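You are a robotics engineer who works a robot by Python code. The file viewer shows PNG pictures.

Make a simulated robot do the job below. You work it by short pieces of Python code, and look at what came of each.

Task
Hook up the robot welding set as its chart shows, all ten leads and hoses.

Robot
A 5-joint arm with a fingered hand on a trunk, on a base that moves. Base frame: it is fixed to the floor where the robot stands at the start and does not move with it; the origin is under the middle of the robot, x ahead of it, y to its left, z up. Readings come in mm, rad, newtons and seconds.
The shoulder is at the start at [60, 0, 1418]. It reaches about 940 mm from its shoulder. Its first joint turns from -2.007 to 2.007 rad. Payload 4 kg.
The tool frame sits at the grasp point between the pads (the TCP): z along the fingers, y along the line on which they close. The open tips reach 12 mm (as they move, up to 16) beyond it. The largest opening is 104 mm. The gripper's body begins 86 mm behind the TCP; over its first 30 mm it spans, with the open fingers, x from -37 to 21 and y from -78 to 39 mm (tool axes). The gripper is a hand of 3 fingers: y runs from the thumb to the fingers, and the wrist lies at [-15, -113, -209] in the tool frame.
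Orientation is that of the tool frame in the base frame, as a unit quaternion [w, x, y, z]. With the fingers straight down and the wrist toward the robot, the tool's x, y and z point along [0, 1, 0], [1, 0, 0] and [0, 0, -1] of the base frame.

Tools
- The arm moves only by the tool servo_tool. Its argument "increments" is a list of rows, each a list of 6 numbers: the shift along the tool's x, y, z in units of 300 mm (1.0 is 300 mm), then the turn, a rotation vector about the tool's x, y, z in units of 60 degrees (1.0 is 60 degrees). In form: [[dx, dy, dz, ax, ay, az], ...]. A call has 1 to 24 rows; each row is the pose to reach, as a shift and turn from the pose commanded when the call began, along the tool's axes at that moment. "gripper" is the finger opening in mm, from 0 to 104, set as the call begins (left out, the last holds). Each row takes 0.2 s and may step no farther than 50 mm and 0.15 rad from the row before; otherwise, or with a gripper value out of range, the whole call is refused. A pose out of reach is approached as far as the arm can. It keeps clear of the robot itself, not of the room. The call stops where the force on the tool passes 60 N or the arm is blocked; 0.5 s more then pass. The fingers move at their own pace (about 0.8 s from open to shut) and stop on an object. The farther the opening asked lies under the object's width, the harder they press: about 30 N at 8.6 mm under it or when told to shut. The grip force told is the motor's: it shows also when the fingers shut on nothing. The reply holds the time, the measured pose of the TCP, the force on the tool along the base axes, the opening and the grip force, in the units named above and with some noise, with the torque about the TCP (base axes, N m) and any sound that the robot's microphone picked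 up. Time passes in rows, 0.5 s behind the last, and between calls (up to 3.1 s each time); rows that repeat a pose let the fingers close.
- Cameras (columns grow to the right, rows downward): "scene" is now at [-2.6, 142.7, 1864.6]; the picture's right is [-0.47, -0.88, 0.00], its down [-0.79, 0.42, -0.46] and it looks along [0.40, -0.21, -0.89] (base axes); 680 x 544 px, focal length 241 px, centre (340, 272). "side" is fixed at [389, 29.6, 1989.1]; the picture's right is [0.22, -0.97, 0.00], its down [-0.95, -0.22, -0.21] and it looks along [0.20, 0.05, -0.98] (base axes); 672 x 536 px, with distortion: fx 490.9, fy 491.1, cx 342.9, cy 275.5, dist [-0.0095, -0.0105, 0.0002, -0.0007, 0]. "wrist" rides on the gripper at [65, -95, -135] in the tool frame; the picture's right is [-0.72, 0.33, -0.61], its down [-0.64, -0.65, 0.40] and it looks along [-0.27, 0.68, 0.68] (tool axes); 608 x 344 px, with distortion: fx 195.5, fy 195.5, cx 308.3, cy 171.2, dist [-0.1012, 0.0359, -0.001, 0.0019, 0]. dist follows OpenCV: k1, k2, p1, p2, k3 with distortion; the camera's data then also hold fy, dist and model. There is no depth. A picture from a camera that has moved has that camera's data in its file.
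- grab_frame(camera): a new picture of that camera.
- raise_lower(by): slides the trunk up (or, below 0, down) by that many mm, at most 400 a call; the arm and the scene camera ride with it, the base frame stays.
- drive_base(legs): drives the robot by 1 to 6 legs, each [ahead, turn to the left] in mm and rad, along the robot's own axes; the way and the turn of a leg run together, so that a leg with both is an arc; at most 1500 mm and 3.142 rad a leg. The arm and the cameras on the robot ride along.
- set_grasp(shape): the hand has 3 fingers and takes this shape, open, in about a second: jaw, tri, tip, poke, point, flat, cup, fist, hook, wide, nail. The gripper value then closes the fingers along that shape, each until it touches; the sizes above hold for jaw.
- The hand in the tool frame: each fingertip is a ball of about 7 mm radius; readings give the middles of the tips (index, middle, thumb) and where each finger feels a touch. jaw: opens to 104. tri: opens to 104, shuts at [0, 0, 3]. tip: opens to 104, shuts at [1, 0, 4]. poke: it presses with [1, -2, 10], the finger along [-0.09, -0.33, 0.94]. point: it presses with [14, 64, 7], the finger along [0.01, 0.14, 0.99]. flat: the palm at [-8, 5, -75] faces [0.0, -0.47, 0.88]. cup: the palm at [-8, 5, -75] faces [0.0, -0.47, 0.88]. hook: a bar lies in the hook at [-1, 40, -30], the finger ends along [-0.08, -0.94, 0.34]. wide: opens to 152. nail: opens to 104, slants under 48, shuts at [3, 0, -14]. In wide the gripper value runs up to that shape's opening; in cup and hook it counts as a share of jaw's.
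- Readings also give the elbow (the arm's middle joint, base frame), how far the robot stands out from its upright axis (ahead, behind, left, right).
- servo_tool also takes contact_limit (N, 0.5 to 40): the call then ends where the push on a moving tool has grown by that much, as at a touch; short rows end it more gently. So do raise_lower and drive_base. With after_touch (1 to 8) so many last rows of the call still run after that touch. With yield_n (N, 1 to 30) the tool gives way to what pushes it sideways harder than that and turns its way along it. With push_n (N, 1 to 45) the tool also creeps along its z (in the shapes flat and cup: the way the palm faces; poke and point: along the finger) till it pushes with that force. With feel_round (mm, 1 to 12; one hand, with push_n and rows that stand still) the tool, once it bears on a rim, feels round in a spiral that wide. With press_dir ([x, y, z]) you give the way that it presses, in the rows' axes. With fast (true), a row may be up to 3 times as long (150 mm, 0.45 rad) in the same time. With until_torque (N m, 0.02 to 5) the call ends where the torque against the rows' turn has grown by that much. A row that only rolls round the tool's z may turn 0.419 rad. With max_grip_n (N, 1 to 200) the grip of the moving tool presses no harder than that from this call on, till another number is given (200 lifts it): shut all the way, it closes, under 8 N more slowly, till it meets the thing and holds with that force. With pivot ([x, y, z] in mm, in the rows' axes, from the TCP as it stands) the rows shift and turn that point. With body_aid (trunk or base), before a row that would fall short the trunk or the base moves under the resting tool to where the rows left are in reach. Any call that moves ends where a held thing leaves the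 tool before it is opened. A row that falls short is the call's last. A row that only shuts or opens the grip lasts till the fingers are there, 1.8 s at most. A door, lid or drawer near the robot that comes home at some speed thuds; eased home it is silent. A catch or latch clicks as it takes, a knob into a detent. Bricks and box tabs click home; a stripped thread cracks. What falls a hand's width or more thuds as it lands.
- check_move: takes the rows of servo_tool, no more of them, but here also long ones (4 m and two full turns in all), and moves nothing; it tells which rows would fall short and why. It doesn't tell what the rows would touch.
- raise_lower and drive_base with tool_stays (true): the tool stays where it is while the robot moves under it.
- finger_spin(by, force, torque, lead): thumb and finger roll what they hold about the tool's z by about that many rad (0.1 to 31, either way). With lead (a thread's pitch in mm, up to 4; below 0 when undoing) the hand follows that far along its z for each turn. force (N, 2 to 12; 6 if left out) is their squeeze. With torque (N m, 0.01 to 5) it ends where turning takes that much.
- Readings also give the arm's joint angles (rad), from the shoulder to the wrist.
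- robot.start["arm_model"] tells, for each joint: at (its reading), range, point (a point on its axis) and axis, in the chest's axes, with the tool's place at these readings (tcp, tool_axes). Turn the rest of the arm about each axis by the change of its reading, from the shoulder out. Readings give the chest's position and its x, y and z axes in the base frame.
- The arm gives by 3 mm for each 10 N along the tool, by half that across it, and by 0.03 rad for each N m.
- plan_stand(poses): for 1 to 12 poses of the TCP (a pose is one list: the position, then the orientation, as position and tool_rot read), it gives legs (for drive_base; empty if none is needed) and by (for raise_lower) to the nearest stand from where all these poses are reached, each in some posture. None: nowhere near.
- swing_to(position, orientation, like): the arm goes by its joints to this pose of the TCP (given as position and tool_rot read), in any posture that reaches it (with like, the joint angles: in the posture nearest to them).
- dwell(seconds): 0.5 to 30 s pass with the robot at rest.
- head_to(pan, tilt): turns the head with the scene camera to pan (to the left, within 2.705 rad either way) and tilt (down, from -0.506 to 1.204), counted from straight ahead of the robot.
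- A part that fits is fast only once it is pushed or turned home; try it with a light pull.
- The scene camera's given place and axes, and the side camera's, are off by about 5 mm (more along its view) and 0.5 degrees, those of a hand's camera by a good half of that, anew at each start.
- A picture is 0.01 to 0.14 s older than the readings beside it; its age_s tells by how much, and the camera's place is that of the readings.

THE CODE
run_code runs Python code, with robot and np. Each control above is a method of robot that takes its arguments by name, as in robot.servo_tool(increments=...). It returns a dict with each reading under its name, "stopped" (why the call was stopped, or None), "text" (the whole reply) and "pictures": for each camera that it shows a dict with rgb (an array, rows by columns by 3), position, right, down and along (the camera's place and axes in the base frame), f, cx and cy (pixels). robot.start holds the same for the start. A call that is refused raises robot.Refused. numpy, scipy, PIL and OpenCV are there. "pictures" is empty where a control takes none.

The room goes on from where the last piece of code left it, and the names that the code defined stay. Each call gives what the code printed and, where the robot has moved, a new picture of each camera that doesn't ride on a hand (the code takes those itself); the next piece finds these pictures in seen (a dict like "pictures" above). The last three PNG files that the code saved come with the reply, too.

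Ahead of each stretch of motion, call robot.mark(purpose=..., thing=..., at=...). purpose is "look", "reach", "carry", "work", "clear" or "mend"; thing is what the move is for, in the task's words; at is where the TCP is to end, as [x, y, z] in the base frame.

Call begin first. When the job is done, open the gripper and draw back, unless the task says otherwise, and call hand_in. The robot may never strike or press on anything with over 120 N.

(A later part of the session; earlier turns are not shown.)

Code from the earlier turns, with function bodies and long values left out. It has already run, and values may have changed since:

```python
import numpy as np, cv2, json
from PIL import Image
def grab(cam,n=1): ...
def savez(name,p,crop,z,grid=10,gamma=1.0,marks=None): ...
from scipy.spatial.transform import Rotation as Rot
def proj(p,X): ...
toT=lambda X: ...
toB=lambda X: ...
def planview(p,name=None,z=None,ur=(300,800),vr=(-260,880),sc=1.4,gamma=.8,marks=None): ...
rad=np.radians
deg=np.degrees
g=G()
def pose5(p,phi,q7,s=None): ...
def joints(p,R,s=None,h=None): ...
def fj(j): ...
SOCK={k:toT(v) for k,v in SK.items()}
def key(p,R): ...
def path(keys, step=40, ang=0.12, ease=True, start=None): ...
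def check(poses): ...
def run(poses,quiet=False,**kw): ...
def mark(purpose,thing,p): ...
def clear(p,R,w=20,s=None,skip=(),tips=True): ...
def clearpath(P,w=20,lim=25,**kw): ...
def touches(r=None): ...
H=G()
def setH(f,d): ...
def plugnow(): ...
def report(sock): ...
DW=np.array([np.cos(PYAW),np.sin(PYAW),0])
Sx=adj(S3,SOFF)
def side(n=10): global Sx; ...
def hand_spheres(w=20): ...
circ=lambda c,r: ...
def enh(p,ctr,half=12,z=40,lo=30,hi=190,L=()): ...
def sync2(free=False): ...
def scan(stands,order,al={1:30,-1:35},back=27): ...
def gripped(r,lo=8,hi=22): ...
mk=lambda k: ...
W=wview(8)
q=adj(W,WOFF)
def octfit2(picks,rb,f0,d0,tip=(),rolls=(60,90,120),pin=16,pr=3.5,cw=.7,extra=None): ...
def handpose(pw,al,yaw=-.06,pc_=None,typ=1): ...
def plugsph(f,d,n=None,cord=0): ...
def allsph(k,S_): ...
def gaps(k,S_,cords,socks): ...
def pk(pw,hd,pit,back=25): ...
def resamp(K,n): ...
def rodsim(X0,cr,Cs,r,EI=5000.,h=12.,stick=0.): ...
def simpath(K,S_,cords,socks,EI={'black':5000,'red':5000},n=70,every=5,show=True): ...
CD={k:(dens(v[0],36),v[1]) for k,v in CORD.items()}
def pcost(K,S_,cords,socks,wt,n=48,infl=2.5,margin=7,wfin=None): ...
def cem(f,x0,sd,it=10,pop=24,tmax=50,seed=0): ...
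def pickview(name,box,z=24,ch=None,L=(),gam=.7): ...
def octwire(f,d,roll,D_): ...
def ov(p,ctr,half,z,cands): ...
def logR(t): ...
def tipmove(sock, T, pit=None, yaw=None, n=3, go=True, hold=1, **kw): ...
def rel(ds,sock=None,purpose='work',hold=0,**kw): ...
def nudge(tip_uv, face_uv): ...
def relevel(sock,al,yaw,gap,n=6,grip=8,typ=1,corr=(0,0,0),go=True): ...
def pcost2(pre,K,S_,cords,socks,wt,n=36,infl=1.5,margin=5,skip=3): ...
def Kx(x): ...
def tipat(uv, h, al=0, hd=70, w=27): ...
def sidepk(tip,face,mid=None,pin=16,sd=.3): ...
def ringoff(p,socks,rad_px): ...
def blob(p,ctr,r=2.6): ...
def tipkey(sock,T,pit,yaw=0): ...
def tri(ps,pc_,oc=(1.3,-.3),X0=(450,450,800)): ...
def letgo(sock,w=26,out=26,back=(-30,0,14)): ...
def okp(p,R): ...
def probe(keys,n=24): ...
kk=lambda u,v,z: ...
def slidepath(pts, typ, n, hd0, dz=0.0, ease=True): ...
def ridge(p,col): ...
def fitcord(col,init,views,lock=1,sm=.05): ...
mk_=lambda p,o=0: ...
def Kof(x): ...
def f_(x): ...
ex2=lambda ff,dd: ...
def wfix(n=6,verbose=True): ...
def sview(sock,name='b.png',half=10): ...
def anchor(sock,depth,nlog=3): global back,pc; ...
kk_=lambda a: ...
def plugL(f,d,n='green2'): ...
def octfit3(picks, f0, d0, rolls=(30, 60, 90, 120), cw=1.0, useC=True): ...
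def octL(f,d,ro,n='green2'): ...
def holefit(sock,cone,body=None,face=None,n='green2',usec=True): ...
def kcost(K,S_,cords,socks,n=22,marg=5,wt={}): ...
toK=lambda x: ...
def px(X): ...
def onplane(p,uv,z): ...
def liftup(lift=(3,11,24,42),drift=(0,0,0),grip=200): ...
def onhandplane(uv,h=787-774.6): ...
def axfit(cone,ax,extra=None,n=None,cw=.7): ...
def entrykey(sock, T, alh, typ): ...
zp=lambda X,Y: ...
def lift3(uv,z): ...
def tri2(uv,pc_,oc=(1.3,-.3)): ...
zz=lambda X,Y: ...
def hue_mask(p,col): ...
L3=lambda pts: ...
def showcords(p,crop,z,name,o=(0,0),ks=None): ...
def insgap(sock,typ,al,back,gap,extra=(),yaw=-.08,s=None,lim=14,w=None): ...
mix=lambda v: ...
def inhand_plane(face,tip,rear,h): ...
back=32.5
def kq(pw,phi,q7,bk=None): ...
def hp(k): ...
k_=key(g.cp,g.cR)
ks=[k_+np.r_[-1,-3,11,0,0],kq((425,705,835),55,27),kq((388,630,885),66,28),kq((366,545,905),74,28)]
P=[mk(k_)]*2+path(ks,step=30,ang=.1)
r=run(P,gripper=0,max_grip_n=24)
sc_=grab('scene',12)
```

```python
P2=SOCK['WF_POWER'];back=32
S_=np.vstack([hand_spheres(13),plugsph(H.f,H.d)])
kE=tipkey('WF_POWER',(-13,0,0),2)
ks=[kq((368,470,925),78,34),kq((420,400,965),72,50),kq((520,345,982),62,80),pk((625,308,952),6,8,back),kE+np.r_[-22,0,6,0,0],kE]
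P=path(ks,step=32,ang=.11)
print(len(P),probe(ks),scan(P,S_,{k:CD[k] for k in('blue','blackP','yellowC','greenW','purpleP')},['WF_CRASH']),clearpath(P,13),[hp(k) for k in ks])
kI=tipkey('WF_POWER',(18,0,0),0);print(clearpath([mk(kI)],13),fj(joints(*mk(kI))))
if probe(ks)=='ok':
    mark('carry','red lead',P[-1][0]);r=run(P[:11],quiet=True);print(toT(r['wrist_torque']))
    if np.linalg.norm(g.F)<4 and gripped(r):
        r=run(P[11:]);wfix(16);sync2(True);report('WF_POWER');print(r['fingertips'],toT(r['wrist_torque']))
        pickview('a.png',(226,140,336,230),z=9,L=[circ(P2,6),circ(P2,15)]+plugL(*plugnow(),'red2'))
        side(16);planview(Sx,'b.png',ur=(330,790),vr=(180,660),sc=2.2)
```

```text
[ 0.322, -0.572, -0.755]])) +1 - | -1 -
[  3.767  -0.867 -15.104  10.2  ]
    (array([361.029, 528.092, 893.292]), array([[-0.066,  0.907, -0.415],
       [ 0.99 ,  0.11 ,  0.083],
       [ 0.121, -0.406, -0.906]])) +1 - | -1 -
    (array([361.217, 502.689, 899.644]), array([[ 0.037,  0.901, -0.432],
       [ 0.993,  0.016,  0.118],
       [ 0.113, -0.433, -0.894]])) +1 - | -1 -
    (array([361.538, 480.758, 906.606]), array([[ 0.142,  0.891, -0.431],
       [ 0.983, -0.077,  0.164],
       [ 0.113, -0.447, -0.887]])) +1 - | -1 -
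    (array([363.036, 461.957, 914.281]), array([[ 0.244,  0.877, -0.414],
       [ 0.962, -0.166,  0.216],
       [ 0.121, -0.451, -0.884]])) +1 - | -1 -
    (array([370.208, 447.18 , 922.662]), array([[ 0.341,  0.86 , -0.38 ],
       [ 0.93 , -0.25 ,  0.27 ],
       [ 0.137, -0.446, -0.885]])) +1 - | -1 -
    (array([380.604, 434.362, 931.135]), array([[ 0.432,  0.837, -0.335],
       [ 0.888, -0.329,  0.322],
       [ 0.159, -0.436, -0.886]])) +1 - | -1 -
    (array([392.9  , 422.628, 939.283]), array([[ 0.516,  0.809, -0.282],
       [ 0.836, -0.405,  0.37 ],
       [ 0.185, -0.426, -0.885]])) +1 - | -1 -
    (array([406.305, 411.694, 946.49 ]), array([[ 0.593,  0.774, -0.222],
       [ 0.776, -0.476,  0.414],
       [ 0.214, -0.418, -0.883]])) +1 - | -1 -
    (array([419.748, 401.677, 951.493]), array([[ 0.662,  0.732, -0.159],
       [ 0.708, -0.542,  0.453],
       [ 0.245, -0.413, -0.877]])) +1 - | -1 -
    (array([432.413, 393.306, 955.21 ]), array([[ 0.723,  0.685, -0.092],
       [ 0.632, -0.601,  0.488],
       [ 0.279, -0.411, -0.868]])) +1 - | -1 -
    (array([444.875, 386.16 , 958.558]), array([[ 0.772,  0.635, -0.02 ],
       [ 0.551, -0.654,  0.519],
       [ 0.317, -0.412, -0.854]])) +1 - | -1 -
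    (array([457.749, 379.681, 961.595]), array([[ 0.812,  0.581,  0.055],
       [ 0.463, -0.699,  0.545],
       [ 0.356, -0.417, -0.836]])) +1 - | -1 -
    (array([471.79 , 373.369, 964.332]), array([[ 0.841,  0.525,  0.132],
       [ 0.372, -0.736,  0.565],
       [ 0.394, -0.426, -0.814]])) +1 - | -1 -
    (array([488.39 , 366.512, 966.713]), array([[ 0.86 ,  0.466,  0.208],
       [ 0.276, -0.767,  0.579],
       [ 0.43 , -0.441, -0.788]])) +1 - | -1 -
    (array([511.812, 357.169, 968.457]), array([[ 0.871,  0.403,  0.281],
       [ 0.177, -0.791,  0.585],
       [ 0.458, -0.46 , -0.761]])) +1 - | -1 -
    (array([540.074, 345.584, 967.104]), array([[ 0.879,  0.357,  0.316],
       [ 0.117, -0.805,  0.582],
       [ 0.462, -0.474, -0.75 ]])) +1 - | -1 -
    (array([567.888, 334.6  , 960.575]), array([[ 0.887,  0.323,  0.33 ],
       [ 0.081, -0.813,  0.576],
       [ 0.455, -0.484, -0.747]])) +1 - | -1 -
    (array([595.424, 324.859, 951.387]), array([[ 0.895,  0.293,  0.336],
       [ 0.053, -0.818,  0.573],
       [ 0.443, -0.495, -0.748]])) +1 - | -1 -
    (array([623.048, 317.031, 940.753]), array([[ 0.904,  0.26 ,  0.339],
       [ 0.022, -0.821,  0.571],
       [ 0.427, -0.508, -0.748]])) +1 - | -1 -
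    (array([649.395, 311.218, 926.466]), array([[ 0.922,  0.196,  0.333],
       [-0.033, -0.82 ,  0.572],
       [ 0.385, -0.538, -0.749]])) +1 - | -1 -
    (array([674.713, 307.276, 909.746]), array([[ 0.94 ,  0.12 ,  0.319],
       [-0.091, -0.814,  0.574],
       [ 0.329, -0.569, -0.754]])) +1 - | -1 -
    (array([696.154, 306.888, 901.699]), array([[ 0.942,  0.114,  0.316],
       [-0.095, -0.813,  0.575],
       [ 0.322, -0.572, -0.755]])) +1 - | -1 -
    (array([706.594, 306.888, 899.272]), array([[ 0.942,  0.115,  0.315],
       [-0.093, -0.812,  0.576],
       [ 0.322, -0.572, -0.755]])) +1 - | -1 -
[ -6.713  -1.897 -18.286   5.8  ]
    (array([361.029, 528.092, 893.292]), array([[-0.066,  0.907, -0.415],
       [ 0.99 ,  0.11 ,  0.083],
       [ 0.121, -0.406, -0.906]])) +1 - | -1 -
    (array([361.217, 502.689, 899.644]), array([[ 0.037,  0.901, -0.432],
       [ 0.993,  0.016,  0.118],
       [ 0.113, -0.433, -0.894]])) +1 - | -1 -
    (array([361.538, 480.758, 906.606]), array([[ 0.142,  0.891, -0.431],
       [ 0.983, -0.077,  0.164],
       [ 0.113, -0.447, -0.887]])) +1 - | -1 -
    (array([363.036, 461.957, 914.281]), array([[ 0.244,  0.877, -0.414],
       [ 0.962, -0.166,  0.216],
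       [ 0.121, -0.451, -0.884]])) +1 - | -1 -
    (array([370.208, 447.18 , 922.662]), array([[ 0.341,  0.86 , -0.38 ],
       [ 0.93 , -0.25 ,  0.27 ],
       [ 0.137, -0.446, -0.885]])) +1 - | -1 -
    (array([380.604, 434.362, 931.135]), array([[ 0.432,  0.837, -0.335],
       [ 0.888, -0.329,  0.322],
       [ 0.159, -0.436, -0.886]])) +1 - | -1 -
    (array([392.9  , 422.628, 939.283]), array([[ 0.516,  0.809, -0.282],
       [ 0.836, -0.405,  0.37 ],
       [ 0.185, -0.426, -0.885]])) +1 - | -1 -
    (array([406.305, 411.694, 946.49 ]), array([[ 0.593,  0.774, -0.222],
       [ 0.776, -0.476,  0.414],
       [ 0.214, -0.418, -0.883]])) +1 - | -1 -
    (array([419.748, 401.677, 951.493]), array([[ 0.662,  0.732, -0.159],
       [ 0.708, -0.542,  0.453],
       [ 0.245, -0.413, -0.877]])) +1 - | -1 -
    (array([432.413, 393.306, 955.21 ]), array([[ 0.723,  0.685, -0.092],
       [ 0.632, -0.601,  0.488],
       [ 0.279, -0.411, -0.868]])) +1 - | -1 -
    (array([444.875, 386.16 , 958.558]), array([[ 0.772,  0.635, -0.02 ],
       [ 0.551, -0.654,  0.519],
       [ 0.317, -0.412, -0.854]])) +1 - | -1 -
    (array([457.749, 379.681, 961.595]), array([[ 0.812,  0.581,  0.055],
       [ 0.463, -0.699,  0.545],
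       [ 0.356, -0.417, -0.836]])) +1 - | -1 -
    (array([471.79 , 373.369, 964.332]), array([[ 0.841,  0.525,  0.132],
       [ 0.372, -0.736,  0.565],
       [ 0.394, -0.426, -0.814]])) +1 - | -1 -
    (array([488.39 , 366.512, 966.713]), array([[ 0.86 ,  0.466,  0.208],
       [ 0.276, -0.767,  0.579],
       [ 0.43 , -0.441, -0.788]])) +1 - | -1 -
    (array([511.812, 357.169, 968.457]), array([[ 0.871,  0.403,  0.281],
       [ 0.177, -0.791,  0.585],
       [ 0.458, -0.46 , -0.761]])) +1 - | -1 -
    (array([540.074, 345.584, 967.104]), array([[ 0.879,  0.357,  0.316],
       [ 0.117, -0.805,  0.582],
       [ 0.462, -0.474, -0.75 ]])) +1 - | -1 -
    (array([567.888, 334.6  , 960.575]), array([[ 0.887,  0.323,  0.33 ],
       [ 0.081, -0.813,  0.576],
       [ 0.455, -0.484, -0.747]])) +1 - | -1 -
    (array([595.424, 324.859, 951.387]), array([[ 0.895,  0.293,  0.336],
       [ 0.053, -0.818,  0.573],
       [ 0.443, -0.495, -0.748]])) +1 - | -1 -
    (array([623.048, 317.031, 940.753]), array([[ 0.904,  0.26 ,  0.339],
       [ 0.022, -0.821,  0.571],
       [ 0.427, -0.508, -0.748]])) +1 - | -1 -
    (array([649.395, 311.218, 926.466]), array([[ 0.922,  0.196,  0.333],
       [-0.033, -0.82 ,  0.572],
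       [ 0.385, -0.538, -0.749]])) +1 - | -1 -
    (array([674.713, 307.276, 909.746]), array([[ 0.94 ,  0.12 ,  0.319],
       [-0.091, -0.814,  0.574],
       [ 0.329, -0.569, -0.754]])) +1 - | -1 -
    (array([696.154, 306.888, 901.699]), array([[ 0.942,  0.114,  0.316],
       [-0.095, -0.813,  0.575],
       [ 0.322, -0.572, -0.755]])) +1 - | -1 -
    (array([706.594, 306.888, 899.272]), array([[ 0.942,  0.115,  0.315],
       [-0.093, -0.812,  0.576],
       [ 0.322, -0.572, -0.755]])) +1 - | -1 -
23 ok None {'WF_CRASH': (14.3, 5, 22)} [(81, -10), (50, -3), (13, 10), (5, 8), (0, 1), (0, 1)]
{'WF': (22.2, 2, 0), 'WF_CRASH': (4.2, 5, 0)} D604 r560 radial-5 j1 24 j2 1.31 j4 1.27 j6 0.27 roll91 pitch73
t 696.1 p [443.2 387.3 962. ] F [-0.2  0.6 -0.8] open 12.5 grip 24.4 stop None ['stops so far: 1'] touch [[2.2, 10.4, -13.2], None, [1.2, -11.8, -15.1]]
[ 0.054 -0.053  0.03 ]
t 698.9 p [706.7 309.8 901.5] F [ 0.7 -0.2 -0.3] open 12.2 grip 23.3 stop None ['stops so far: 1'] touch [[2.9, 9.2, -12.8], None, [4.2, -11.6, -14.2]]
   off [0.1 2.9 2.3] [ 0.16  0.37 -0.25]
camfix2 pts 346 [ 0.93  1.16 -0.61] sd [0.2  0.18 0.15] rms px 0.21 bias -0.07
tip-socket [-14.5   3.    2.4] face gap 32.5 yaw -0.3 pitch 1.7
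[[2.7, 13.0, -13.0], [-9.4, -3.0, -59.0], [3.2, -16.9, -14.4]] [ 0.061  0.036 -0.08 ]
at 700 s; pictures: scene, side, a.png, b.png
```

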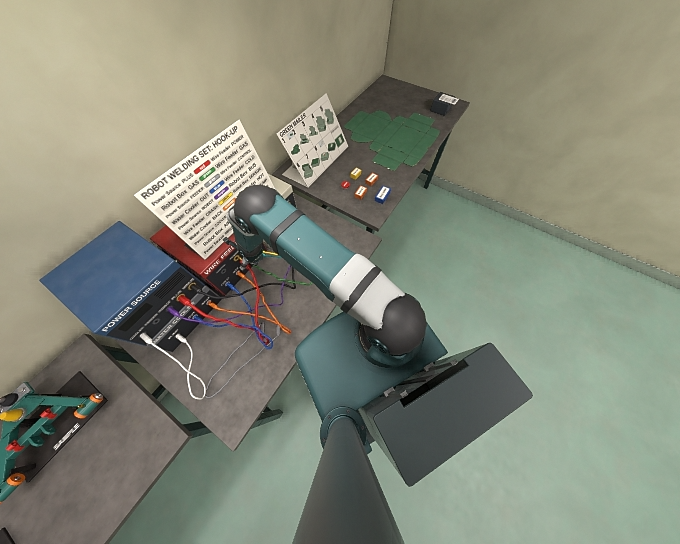

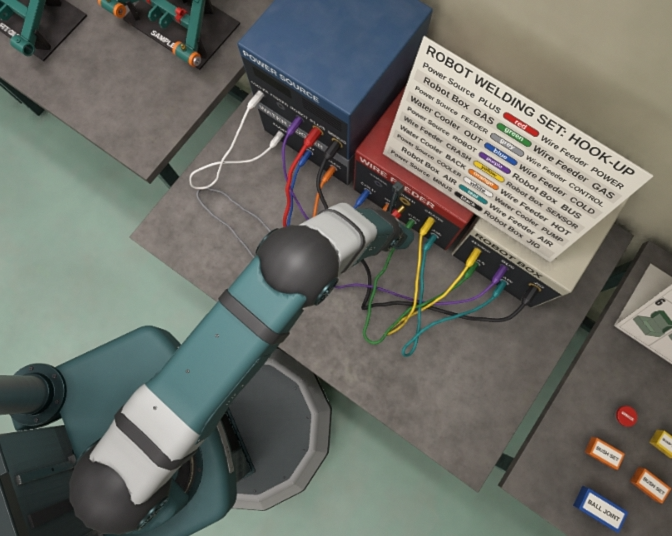

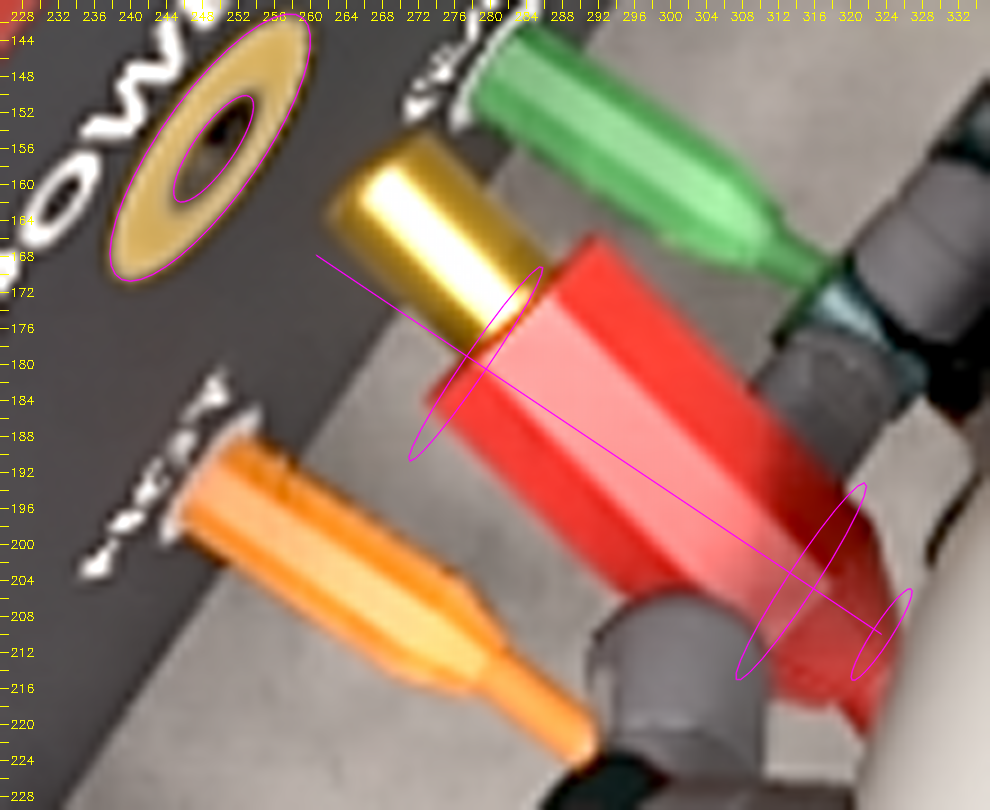

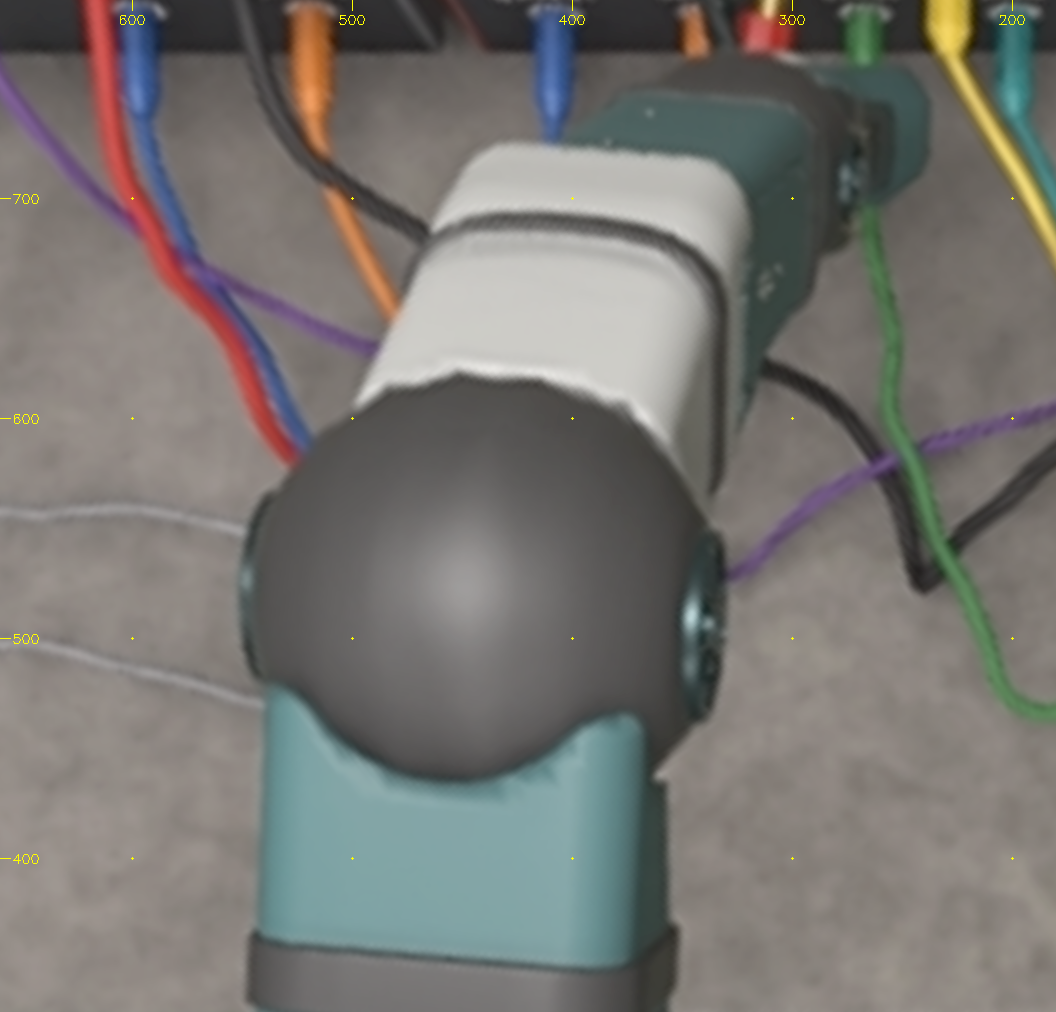

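```python
def cscan(P,S_,cords,socks=(),lim=25):
    m={}
    for i,p_ in enumerate(P):
        for n,v in gaps(key(*p_),S_,cords,socks).items():
            if v.min()<m.get(n,(lim,))[0]:m[n]=(int(v.min()),i,int(np.unravel_index(v.argmin(),v.shape)[0]))
    return m
wfix(24,verbose=False);pickview('a.png',(256,148,332,224),z=13)
side(48);f,d=plugnow();c2=proj(Sx,toB(f+8*d)).ravel()
Image.fromarray(np.hstack([enh(Sx,c2,14,24,lo=15,hi=220),enh(Sx,c2,14,24,lo=15,hi=220,L=[circ(P2,6),circ(P2,15)]+plugL(f,d,'red2'))])).save('b.png');print(int(c2[0]-14),int(c2[1]-14))
sc_=grab('scene',16);savez('c.png',sc_,(190,240,310,370),7)
```

```text
383 194
at 700 s; pictures: a.png, b.png, c.png
```

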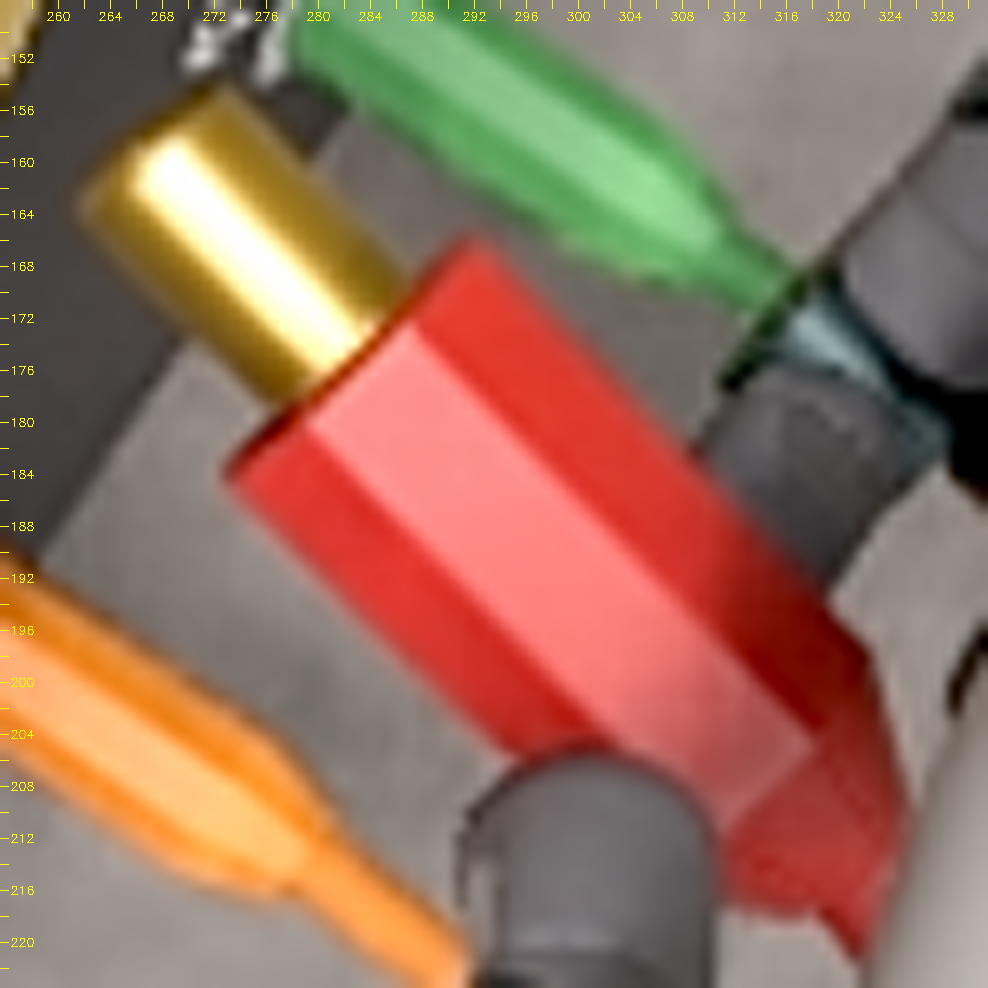

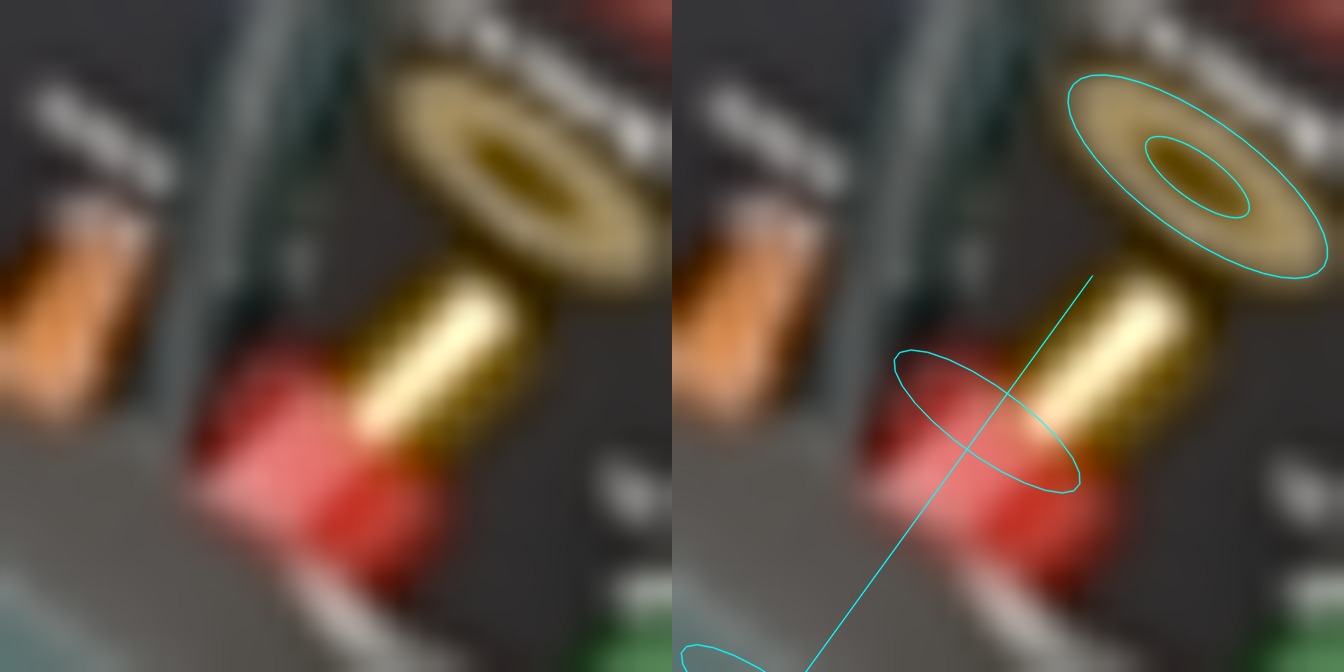

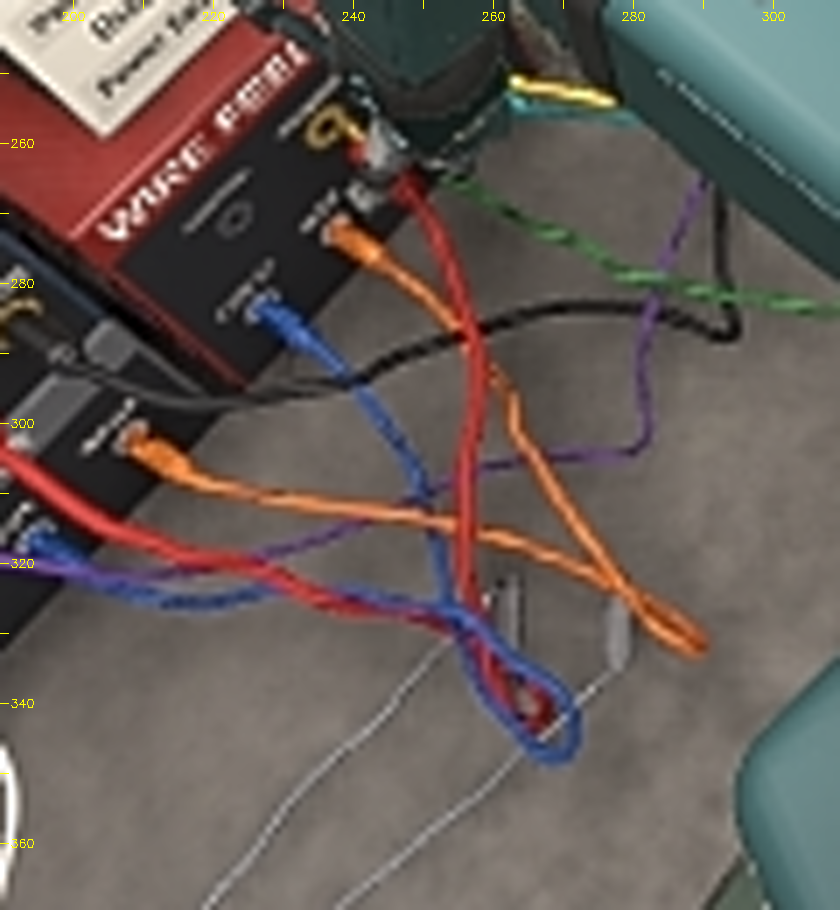

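```python
best=None
for sg in(1,-1):
    pk_=[(0,0,(292,166)),(sg,0,(287.5,172)),(2*sg,0,(279,180)),(3*sg,0,(272.7,184)),(0,36,(322,198)),(sg,36,(318.5,204.5)),(2*sg,None,(301,203)),(3*sg,None,(294,205.5))]
    ff,dd=octfit2(pk_,10.8,f,d,tip=(267,159),rolls=(0,40,80,120,160),pin=18,pr=6,cw=1.0,extra=sidepk((402.8,206.1),(397.6,211.9),pin=18,sd=.35))
    print(sg,'tip',(ff+18*dd-P2).round(1),'yaw %.1f pit %.1f'%(deg(np.arctan2(dd[1],dd[0])),deg(np.arcsin(dd[2]))))
    if sg==1:F1=(ff,dd)
    else:F2=(ff,dd)
```

```text
cost 10.4 roll 24 sd [0.1 0.2 0.9 0.3 1.3 1.4] res [-0.6  1.7 -1.3  0.7  0.3 -0.8  1.7  0.1 -0.7  0.8 -0.4  1.2  1.5  0.7 -1.1 -1.8 -0.  -0.4 -0.3  0.6 -1.   0.3  0.1]
  in hand [ 34.8   2.4 -13.8] [ 0.992  0.13  -0.009] alpha -0.5
1 tip [-17.   -6.1  12.4] yaw -12.3 pit 14.4
cost 77.2 roll -22 sd [0.4 0.2 1.1 0.3 1.9 1.6] res [-1.5  4.2 -3.   2.   1.7 -2.5  3.7 -0.6 -1.1  1.5 -5.8 -2.8  2.6  0.9  0.5 -0.1  0.2 -0.8 -6.4  1.5 -1.1 -0.3 -0.2]
  in hand [ 34.4   2.3 -13.7] [0.956 0.257 0.14 ] alpha 8.0
-1 tip [-16.9  -6.2   8.7] yaw -12.8 pit 3.0
at 700 s; pictures: none, as the robot has not moved
```

```python
setH(*F1);pc=np.mean([touches()[0],touches()[2]],0);back=(H.f-pc)@H.d;print(pc,back)
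for al in(0,4,7,10,13,16):
    o=[]
    for gap in(15,8,0):
        p_,R_=handpose(P2-DW*(back+gap),al,.13);c_=clear(p_,R_,13);o.append({k:(round(float(v[0]),1),int(v[1])) for k,v in c_.items() if v[0]<10})
    print(al,o,int(joints(p_,R_)['D']))
```

```text
[  3.55  -1.2  -13.5 ] 31.466518643723344
0 [{'WF_CRASH': (4.3, 5)}, {'WF_CRASH': (4.3, 5)}, {'WF': (10.0, 7), 'chart': (6.1, 33), 'WF_CRASH': (4.3, 5)}] 647
4 [{'WF_CRASH': (4.3, 5)}, {'WF_CRASH': (4.3, 5)}, {'WF_CRASH': (4.3, 5)}] 635
7 [{'WF_CRASH': (4.3, 5)}, {'WF_CRASH': (4.3, 5)}, {'WF_CRASH': (4.3, 5)}] 626
10 [{'WF_CRASH': (4.3, 5)}, {'WF_CRASH': (4.2, 5)}, {'WF_CRASH': (4.2, 5)}] 618
13 [{'WF_CRASH': (4.4, 5)}, {'WF_CRASH': (4.0, 5)}, {'WF_CRASH': (4.0, 5)}] 610
16 [{'WF_CRASH': (4.8, 5)}, {'WF_CRASH': (3.9, 5)}, {'WF_CRASH': (3.9, 5)}] 602
at 700 s; pictures: none, as the robot has not moved
```

```python
kA=key(g.p,g.R);kB=tipkey('WF_POWER',(-5,0,-.3),4,-2);kc=key(g.cp,g.cR);print((kB-kA).round(3))
P=[mk(kc)]+[mk(kc+(kB-kA)*a) for a in(.15,.4,.65,.85,1,1)]
print(clearpath(P,13,12),check(P)[:25])
mark('carry','red lead',P[-1][0]);r=run(P,gripper=0,max_grip_n=200);wfix(24);report('WF_POWER');print(r['fingertips'],toT(r['wrist_torque']))
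pickview('a.png',(246,138,332,224),z=12,L=[circ(P2,6),circ(P2,15)]+plugL(*plugnow(),'red2'))
side(48);f,d=plugnow();c2=proj(Sx,toB(f+8*d)).ravel()
Image.fromarray(np.hstack([enh(Sx,c2,14,24,lo=15,hi=220),enh(Sx,c2,14,24,lo=15,hi=220,L=[circ(P2,6),circ(P2,15)]+plugL(f,d,'red2'))])).save('b.png');print(int(c2[0]-14),int(c2[1]-14))
```

```text
[ 6.101 -2.87  -3.883  0.183 -0.186]
{'WF_CRASH': (5.1, 5, 6)} every row is in reach
fin
t 701.1 p [708.7 306.9 896.5] F [-1.4 -0.6 -1.3] open 12.1 grip 30.1 stop None ['stops so far: 1'] touch [[2.8, 8.6, -13.1], None, [2.6, -11.7, -14.3]]
   off [-2.4 -0.4 -1.5] [-0.01  0.12 -0.01]
camfix2 pts 297 [-1.03 -1.21 -1.13] sd [0.23 0.2  0.27] rms px 0.50 bias 0.07
tip-socket [-5.2  0.6 -0.7] face gap 23.1 yaw -1.8 pitch 4.1
[[2.7, 13.0, -13.0], [-9.4, -3.0, -59.0], [4.0, -16.1, -15.6]] [ 0.039 -0.016 -0.08 ]
386 191
at 701 s; pictures: scene, side, a.png, b.png
```

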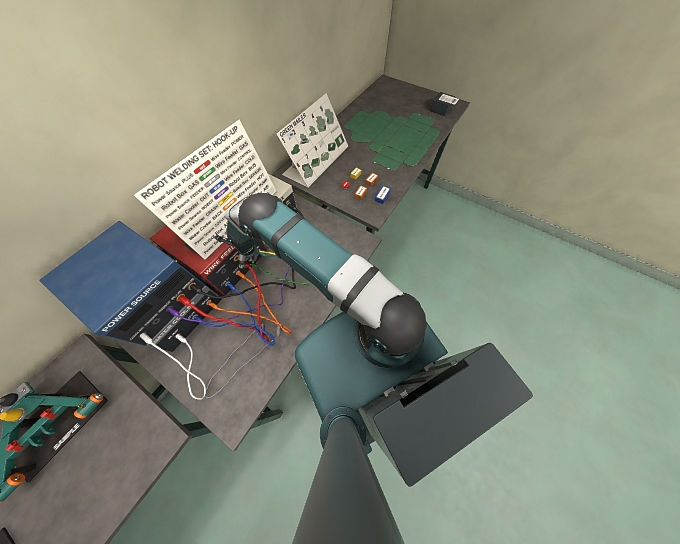

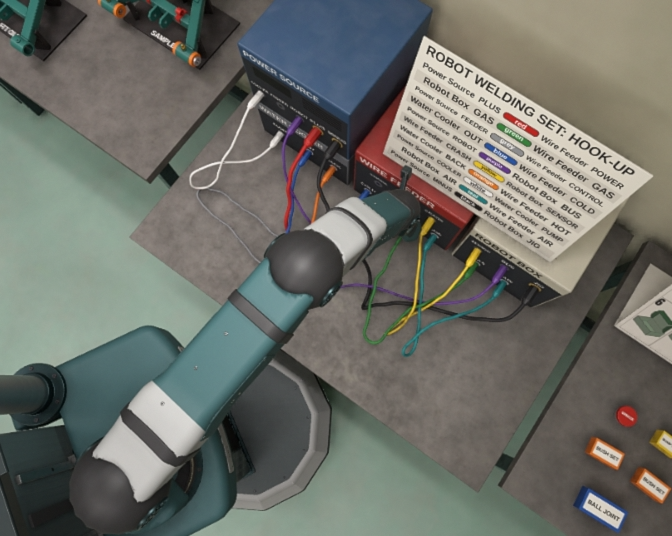

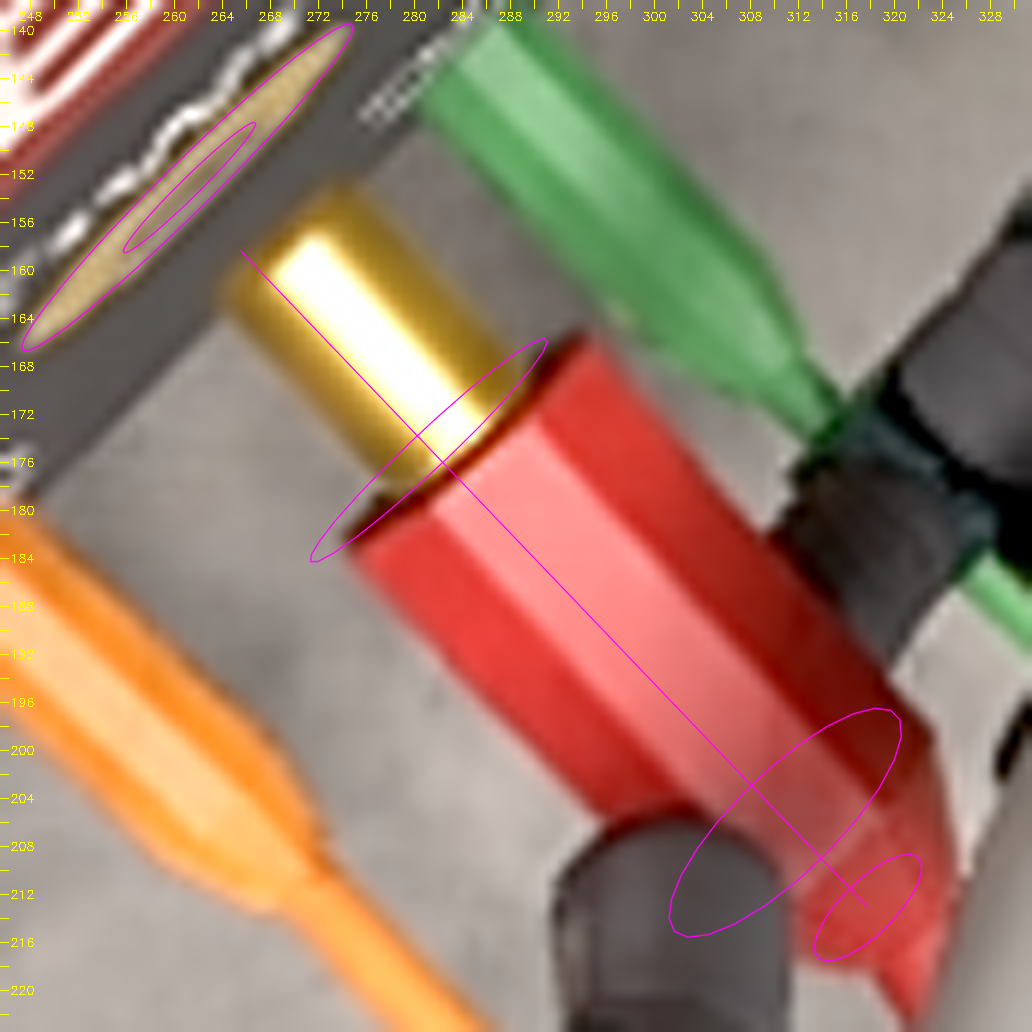

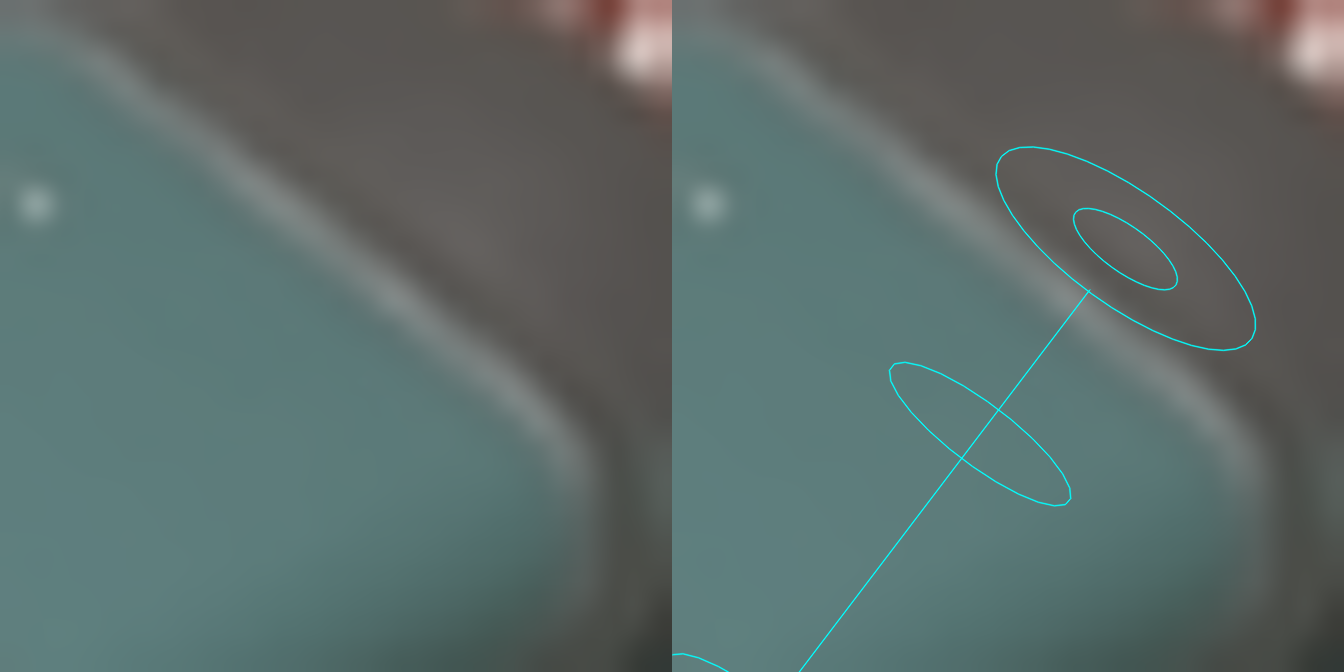

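```python
Rr=Rot.from_rotvec([0,rad(3.9),0]).as_matrix();f1,d1=pc+Rr@(H.f-pc),Rr@H.d;print(d1,deg(np.arcsin(d1[2])))
H.f,H.d=f1,d1;report('WF_POWER');f,d=plugnow()
pk_=[(0,0,(294.3,165.2)),(1,0,(290,171.7)),(2,0,(281.2,179.5)),(3,0,(274.7,183)),(0,36,(323,198.5)),(1,36,(319.3,205)),(2,None,(303,203.6)),(3,None,(295.3,205))]
ff,dd=octfit2(pk_,10.8,f,d,tip=(269,157.7),rolls=(20,30),pin=18,pr=6,cw=1.0)
print('tip',(ff+18*dd-P2).round(1),'yaw %.1f pit %.1f'%(deg(np.arctan2(dd[1],dd[0])),deg(np.arcsin(dd[2]))))
nudge((269,157.7),(284.6,174.2));report('WF_POWER');print(toT(q['position'])-P2,g.p,W['tp'])
```

```text
[ 0.989  0.13  -0.076] -4.376411609368549
tip-socket [-5.5 -1.4  2. ] face gap 23.3 yaw -4.1 pitch 7.2
cost 10.2 roll 28 sd [0.2 0.2 0.9 0.3 1.2 1.4] res [-0.3  2.6 -1.3  0.5  0.4 -0.9  0.8  0.4 -0.8  0.1  0.2  0.7  1.4 -0.  -0.5 -2.4  0.1  1.  -0.3]
  in hand [ 34.    2.8 -16.5] [ 0.991  0.12  -0.062] alpha -3.6
tip [-6.2 -1.9  2. ] yaw -3.1 pit 6.9
tip-socket [-6.7 -1.5  1.9] face gap 24.6 yaw -1.6 pitch 6.6
[-16.089  11.46  155.448] [710.351 306.945 897.463] [708.642 306.914 896.52 ]
at 701 s; pictures: none, as the robot has not moved
```

```python
sync2(True)
r=rel([(1.5,.9,-1.2),(3.2,1.6,-2.1),(4.6,1.7,-2.2),(6,1.7,-2.1),(7.5,1.6,-2.0),(9,1.6,-1.9),(10.5,1.5,-1.8)],'WF_POWER',purpose='work',hold=2,contact_limit=4)
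pickview('a.png',(246,138,332,224),z=12,L=[circ(P2,6),circ(P2,15)]+plugL(*plugnow(),'red2'))
```

```text
t 703.1 p [720.9 306.7 895.9] F [-2.2  0.1 -0.1] open 12.1 grip 30.5 stop None ['mean force: [-2.34, 0.73, -0.35]', 'stops so far: 1'] touch [[3.6, 9.0, -12.3], None, [2.2, -11.9, -14.2]]
   off [ 0.  -1.8  0.3] [-0.09  0.14  0.15]
camfix2: no rings
tip-socket [ 3.7 -2.5  0.2] face gap 14.2 yaw -1.2 pitch 6.6
  F [-2.4 -0.2 -0.4] [ 0.02 -0.   -0.14] defl [-0.2 -2.8  0.1] [] [[2.7, 13.0, -13.0], [-9.4, -3.0, -59.0], [2.3, -15.9, -15.3]]
at 703 s; pictures: scene, side, a.png
```

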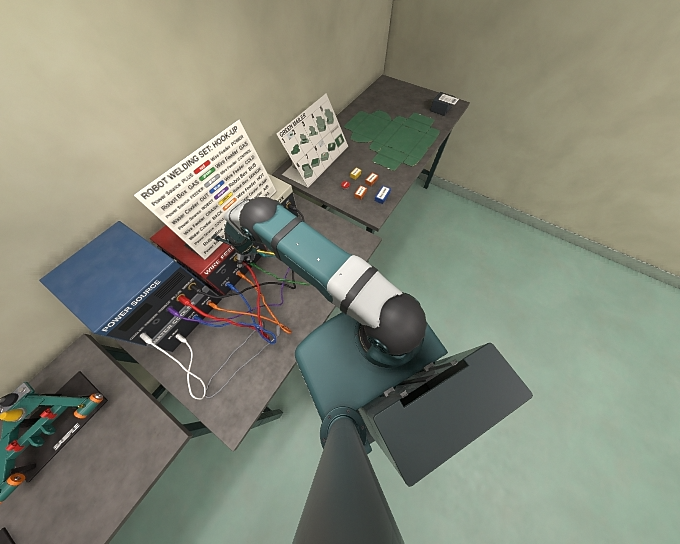

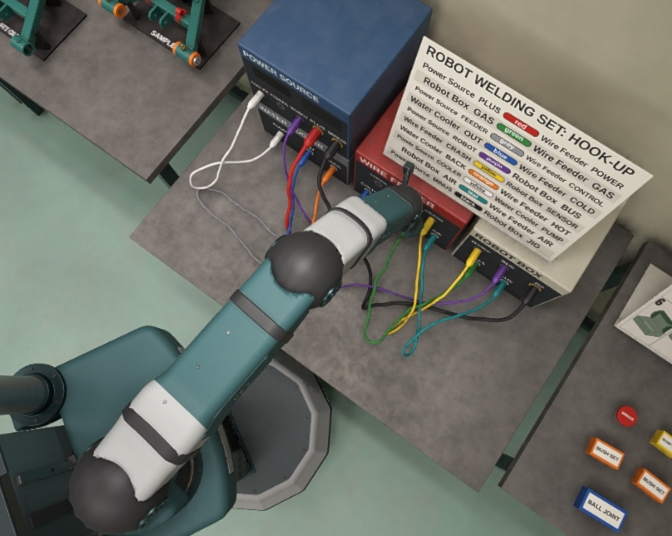

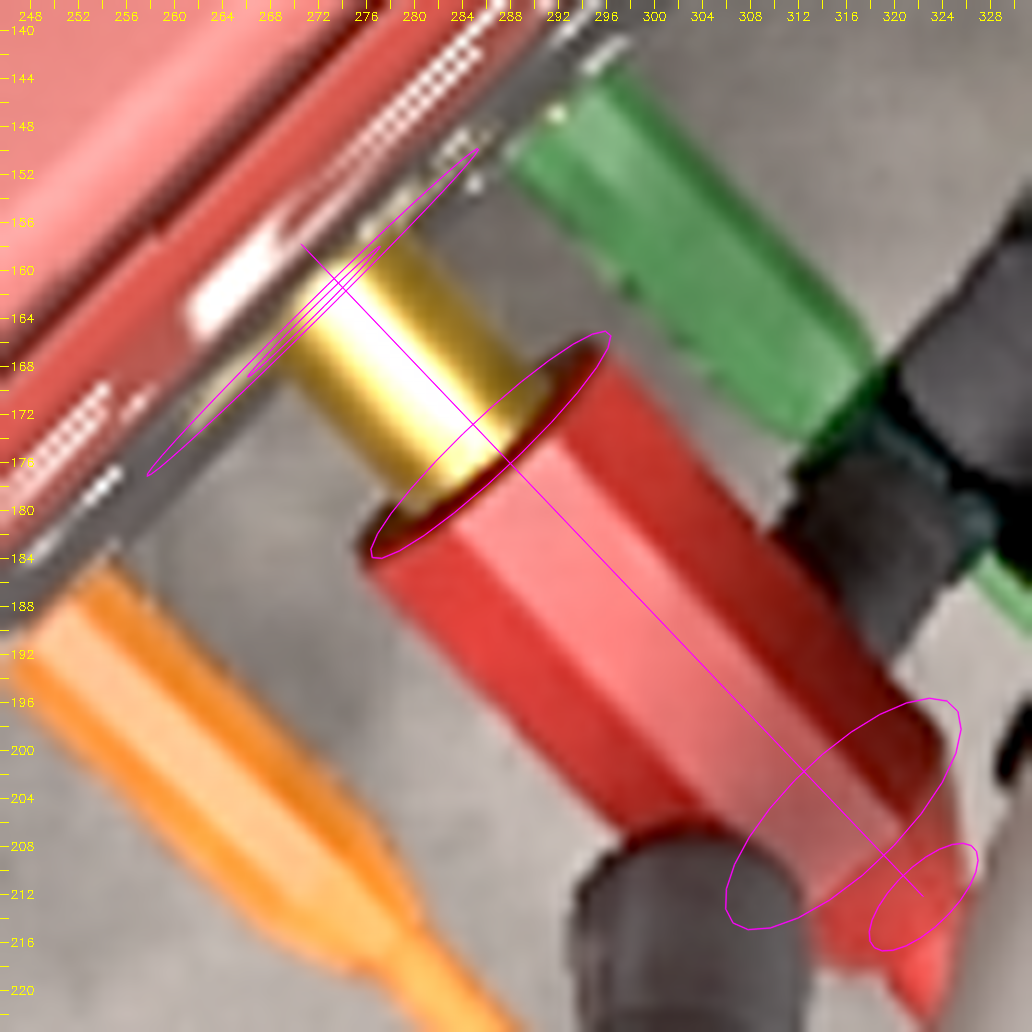

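```python
r=rel([(.2,-.1,.8),(.7,-.3,1.8),(1.5,-.5,2.8),(2.6,-.6,3.7),(3.9,-.7,4.4),(5.2,-.7,4.9)],None,purpose='work',hold=2,gripper=0,max_grip_n=16)
print(g.p)
pickview('a.png',(246,138,332,224),z=12)
```

```text
t 704.8 p [723.5 306.9 899.7] F [-5.9 -0.1 -4. ] open 12.3 grip 16.3 stop None ['mean force: [-5.76, 1.05, -3.26]', 'stops so far: 1'] touch [[2.6, 10.1, -13.6], None, [0.8, -12.0, -14.7]]
   off [-2.6 -0.9 -0.9] [0.08 0.36 0.05]
camfix2: no rings
  F [-5.7 -1.2 -3.3] [ 0.06  0.   -0.14] defl [-2.8 -1.9 -1.1] [] [[3.0, 14.5, -12.1], [-9.4, -3.0, -59.0], [1.1, -17.4, -13.6]]
[723.296 305.839 899.499]
at 705 s; pictures: scene, side, a.png
```

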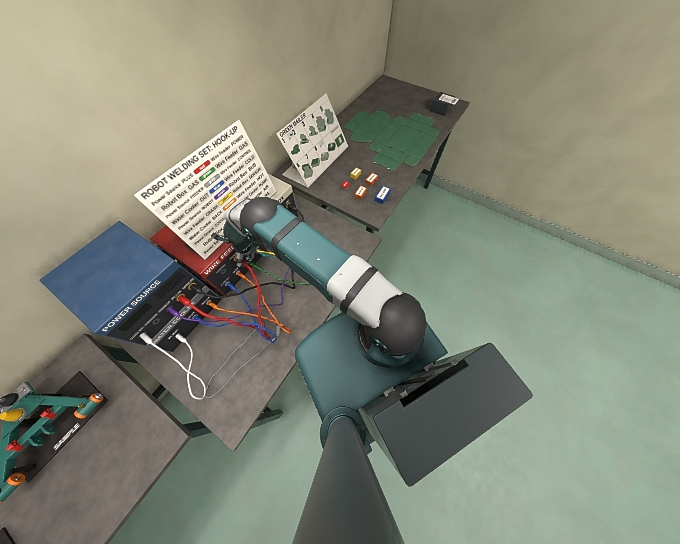

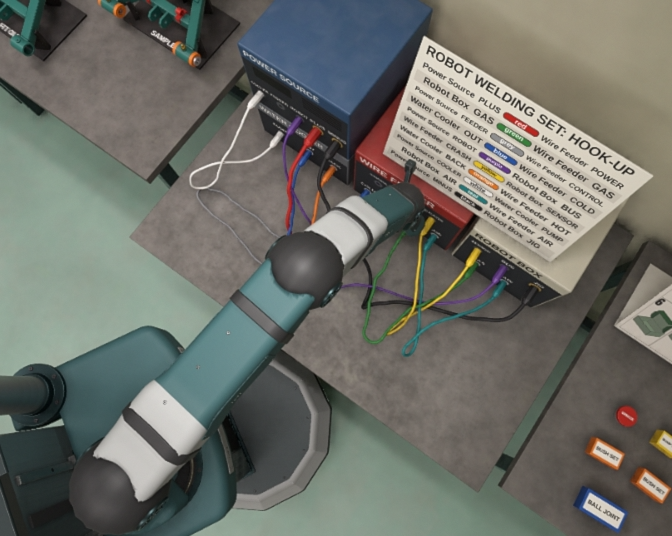

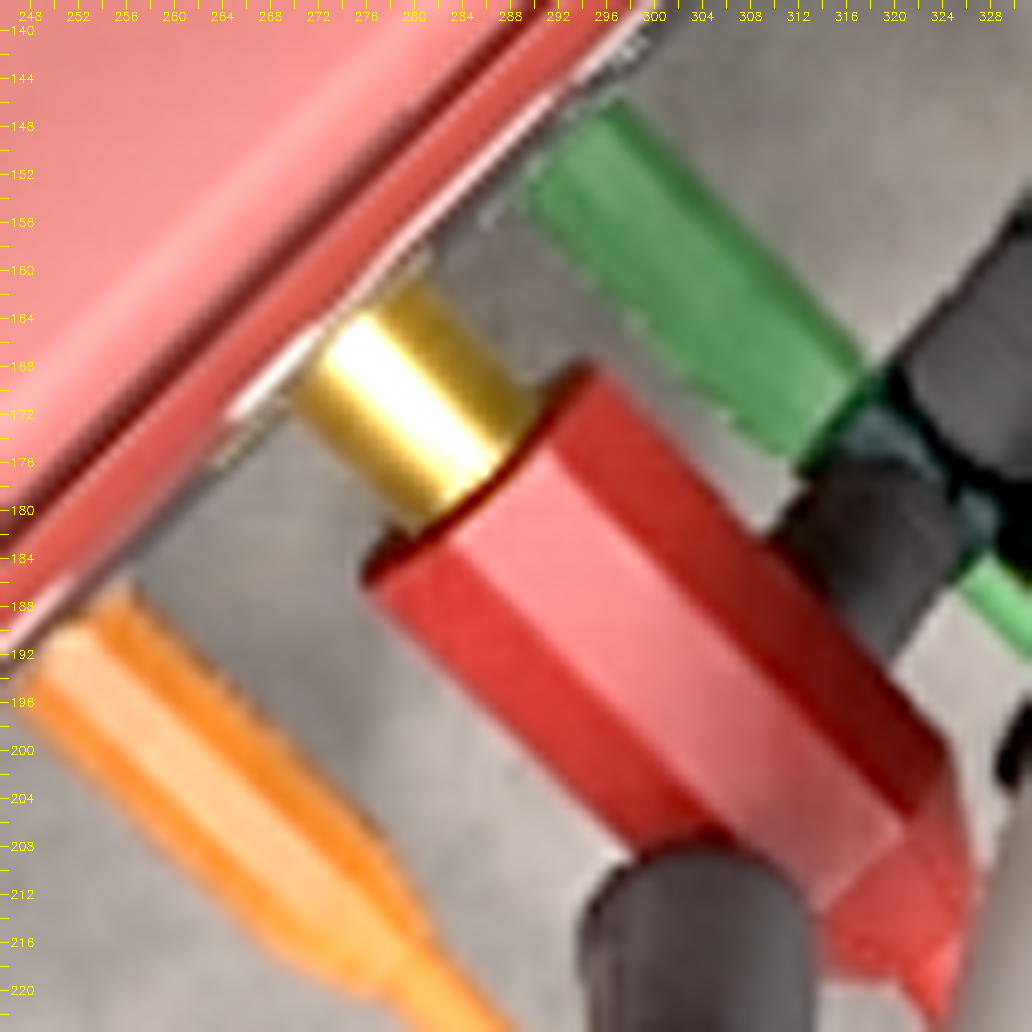

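```python
r=rel([(.5,0,.8),(1.5,0,1.5),(2.8,0,2.0),(4.2,0,2.4),(5.6,0,2.7)],None,purpose='work',hold=2,gripper=0,max_grip_n=20)
print(g.p)
pickview('a.png',(246,138,332,224),z=12)
```

```text
t 706.3 p [728.2 306.3 902.5] F [-7.1 -1.3 -4. ] open 12.3 grip 19.7 stop None ['mean force: [-7.21, 2.39, -3.74]', 'stops so far: 1'] touch [[2.8, 10.5, -14.1], None, [1.2, -11.7, -14.1]]
   off [-3.4 -1.5 -0.8] [0.01 0.46 0.  ]
camfix2: no rings
  F [-7.6 -0.5 -3.7] [ 0.11  0.03 -0.17] defl [-3.6 -2.5 -1. ] [] [[4.0, 14.0, -13.4], [-9.4, -3.0, -59.0], [1.8, -17.1, -14.9]]
[728.018 305.228 902.279]
at 706 s; pictures: scene, side, a.png
```

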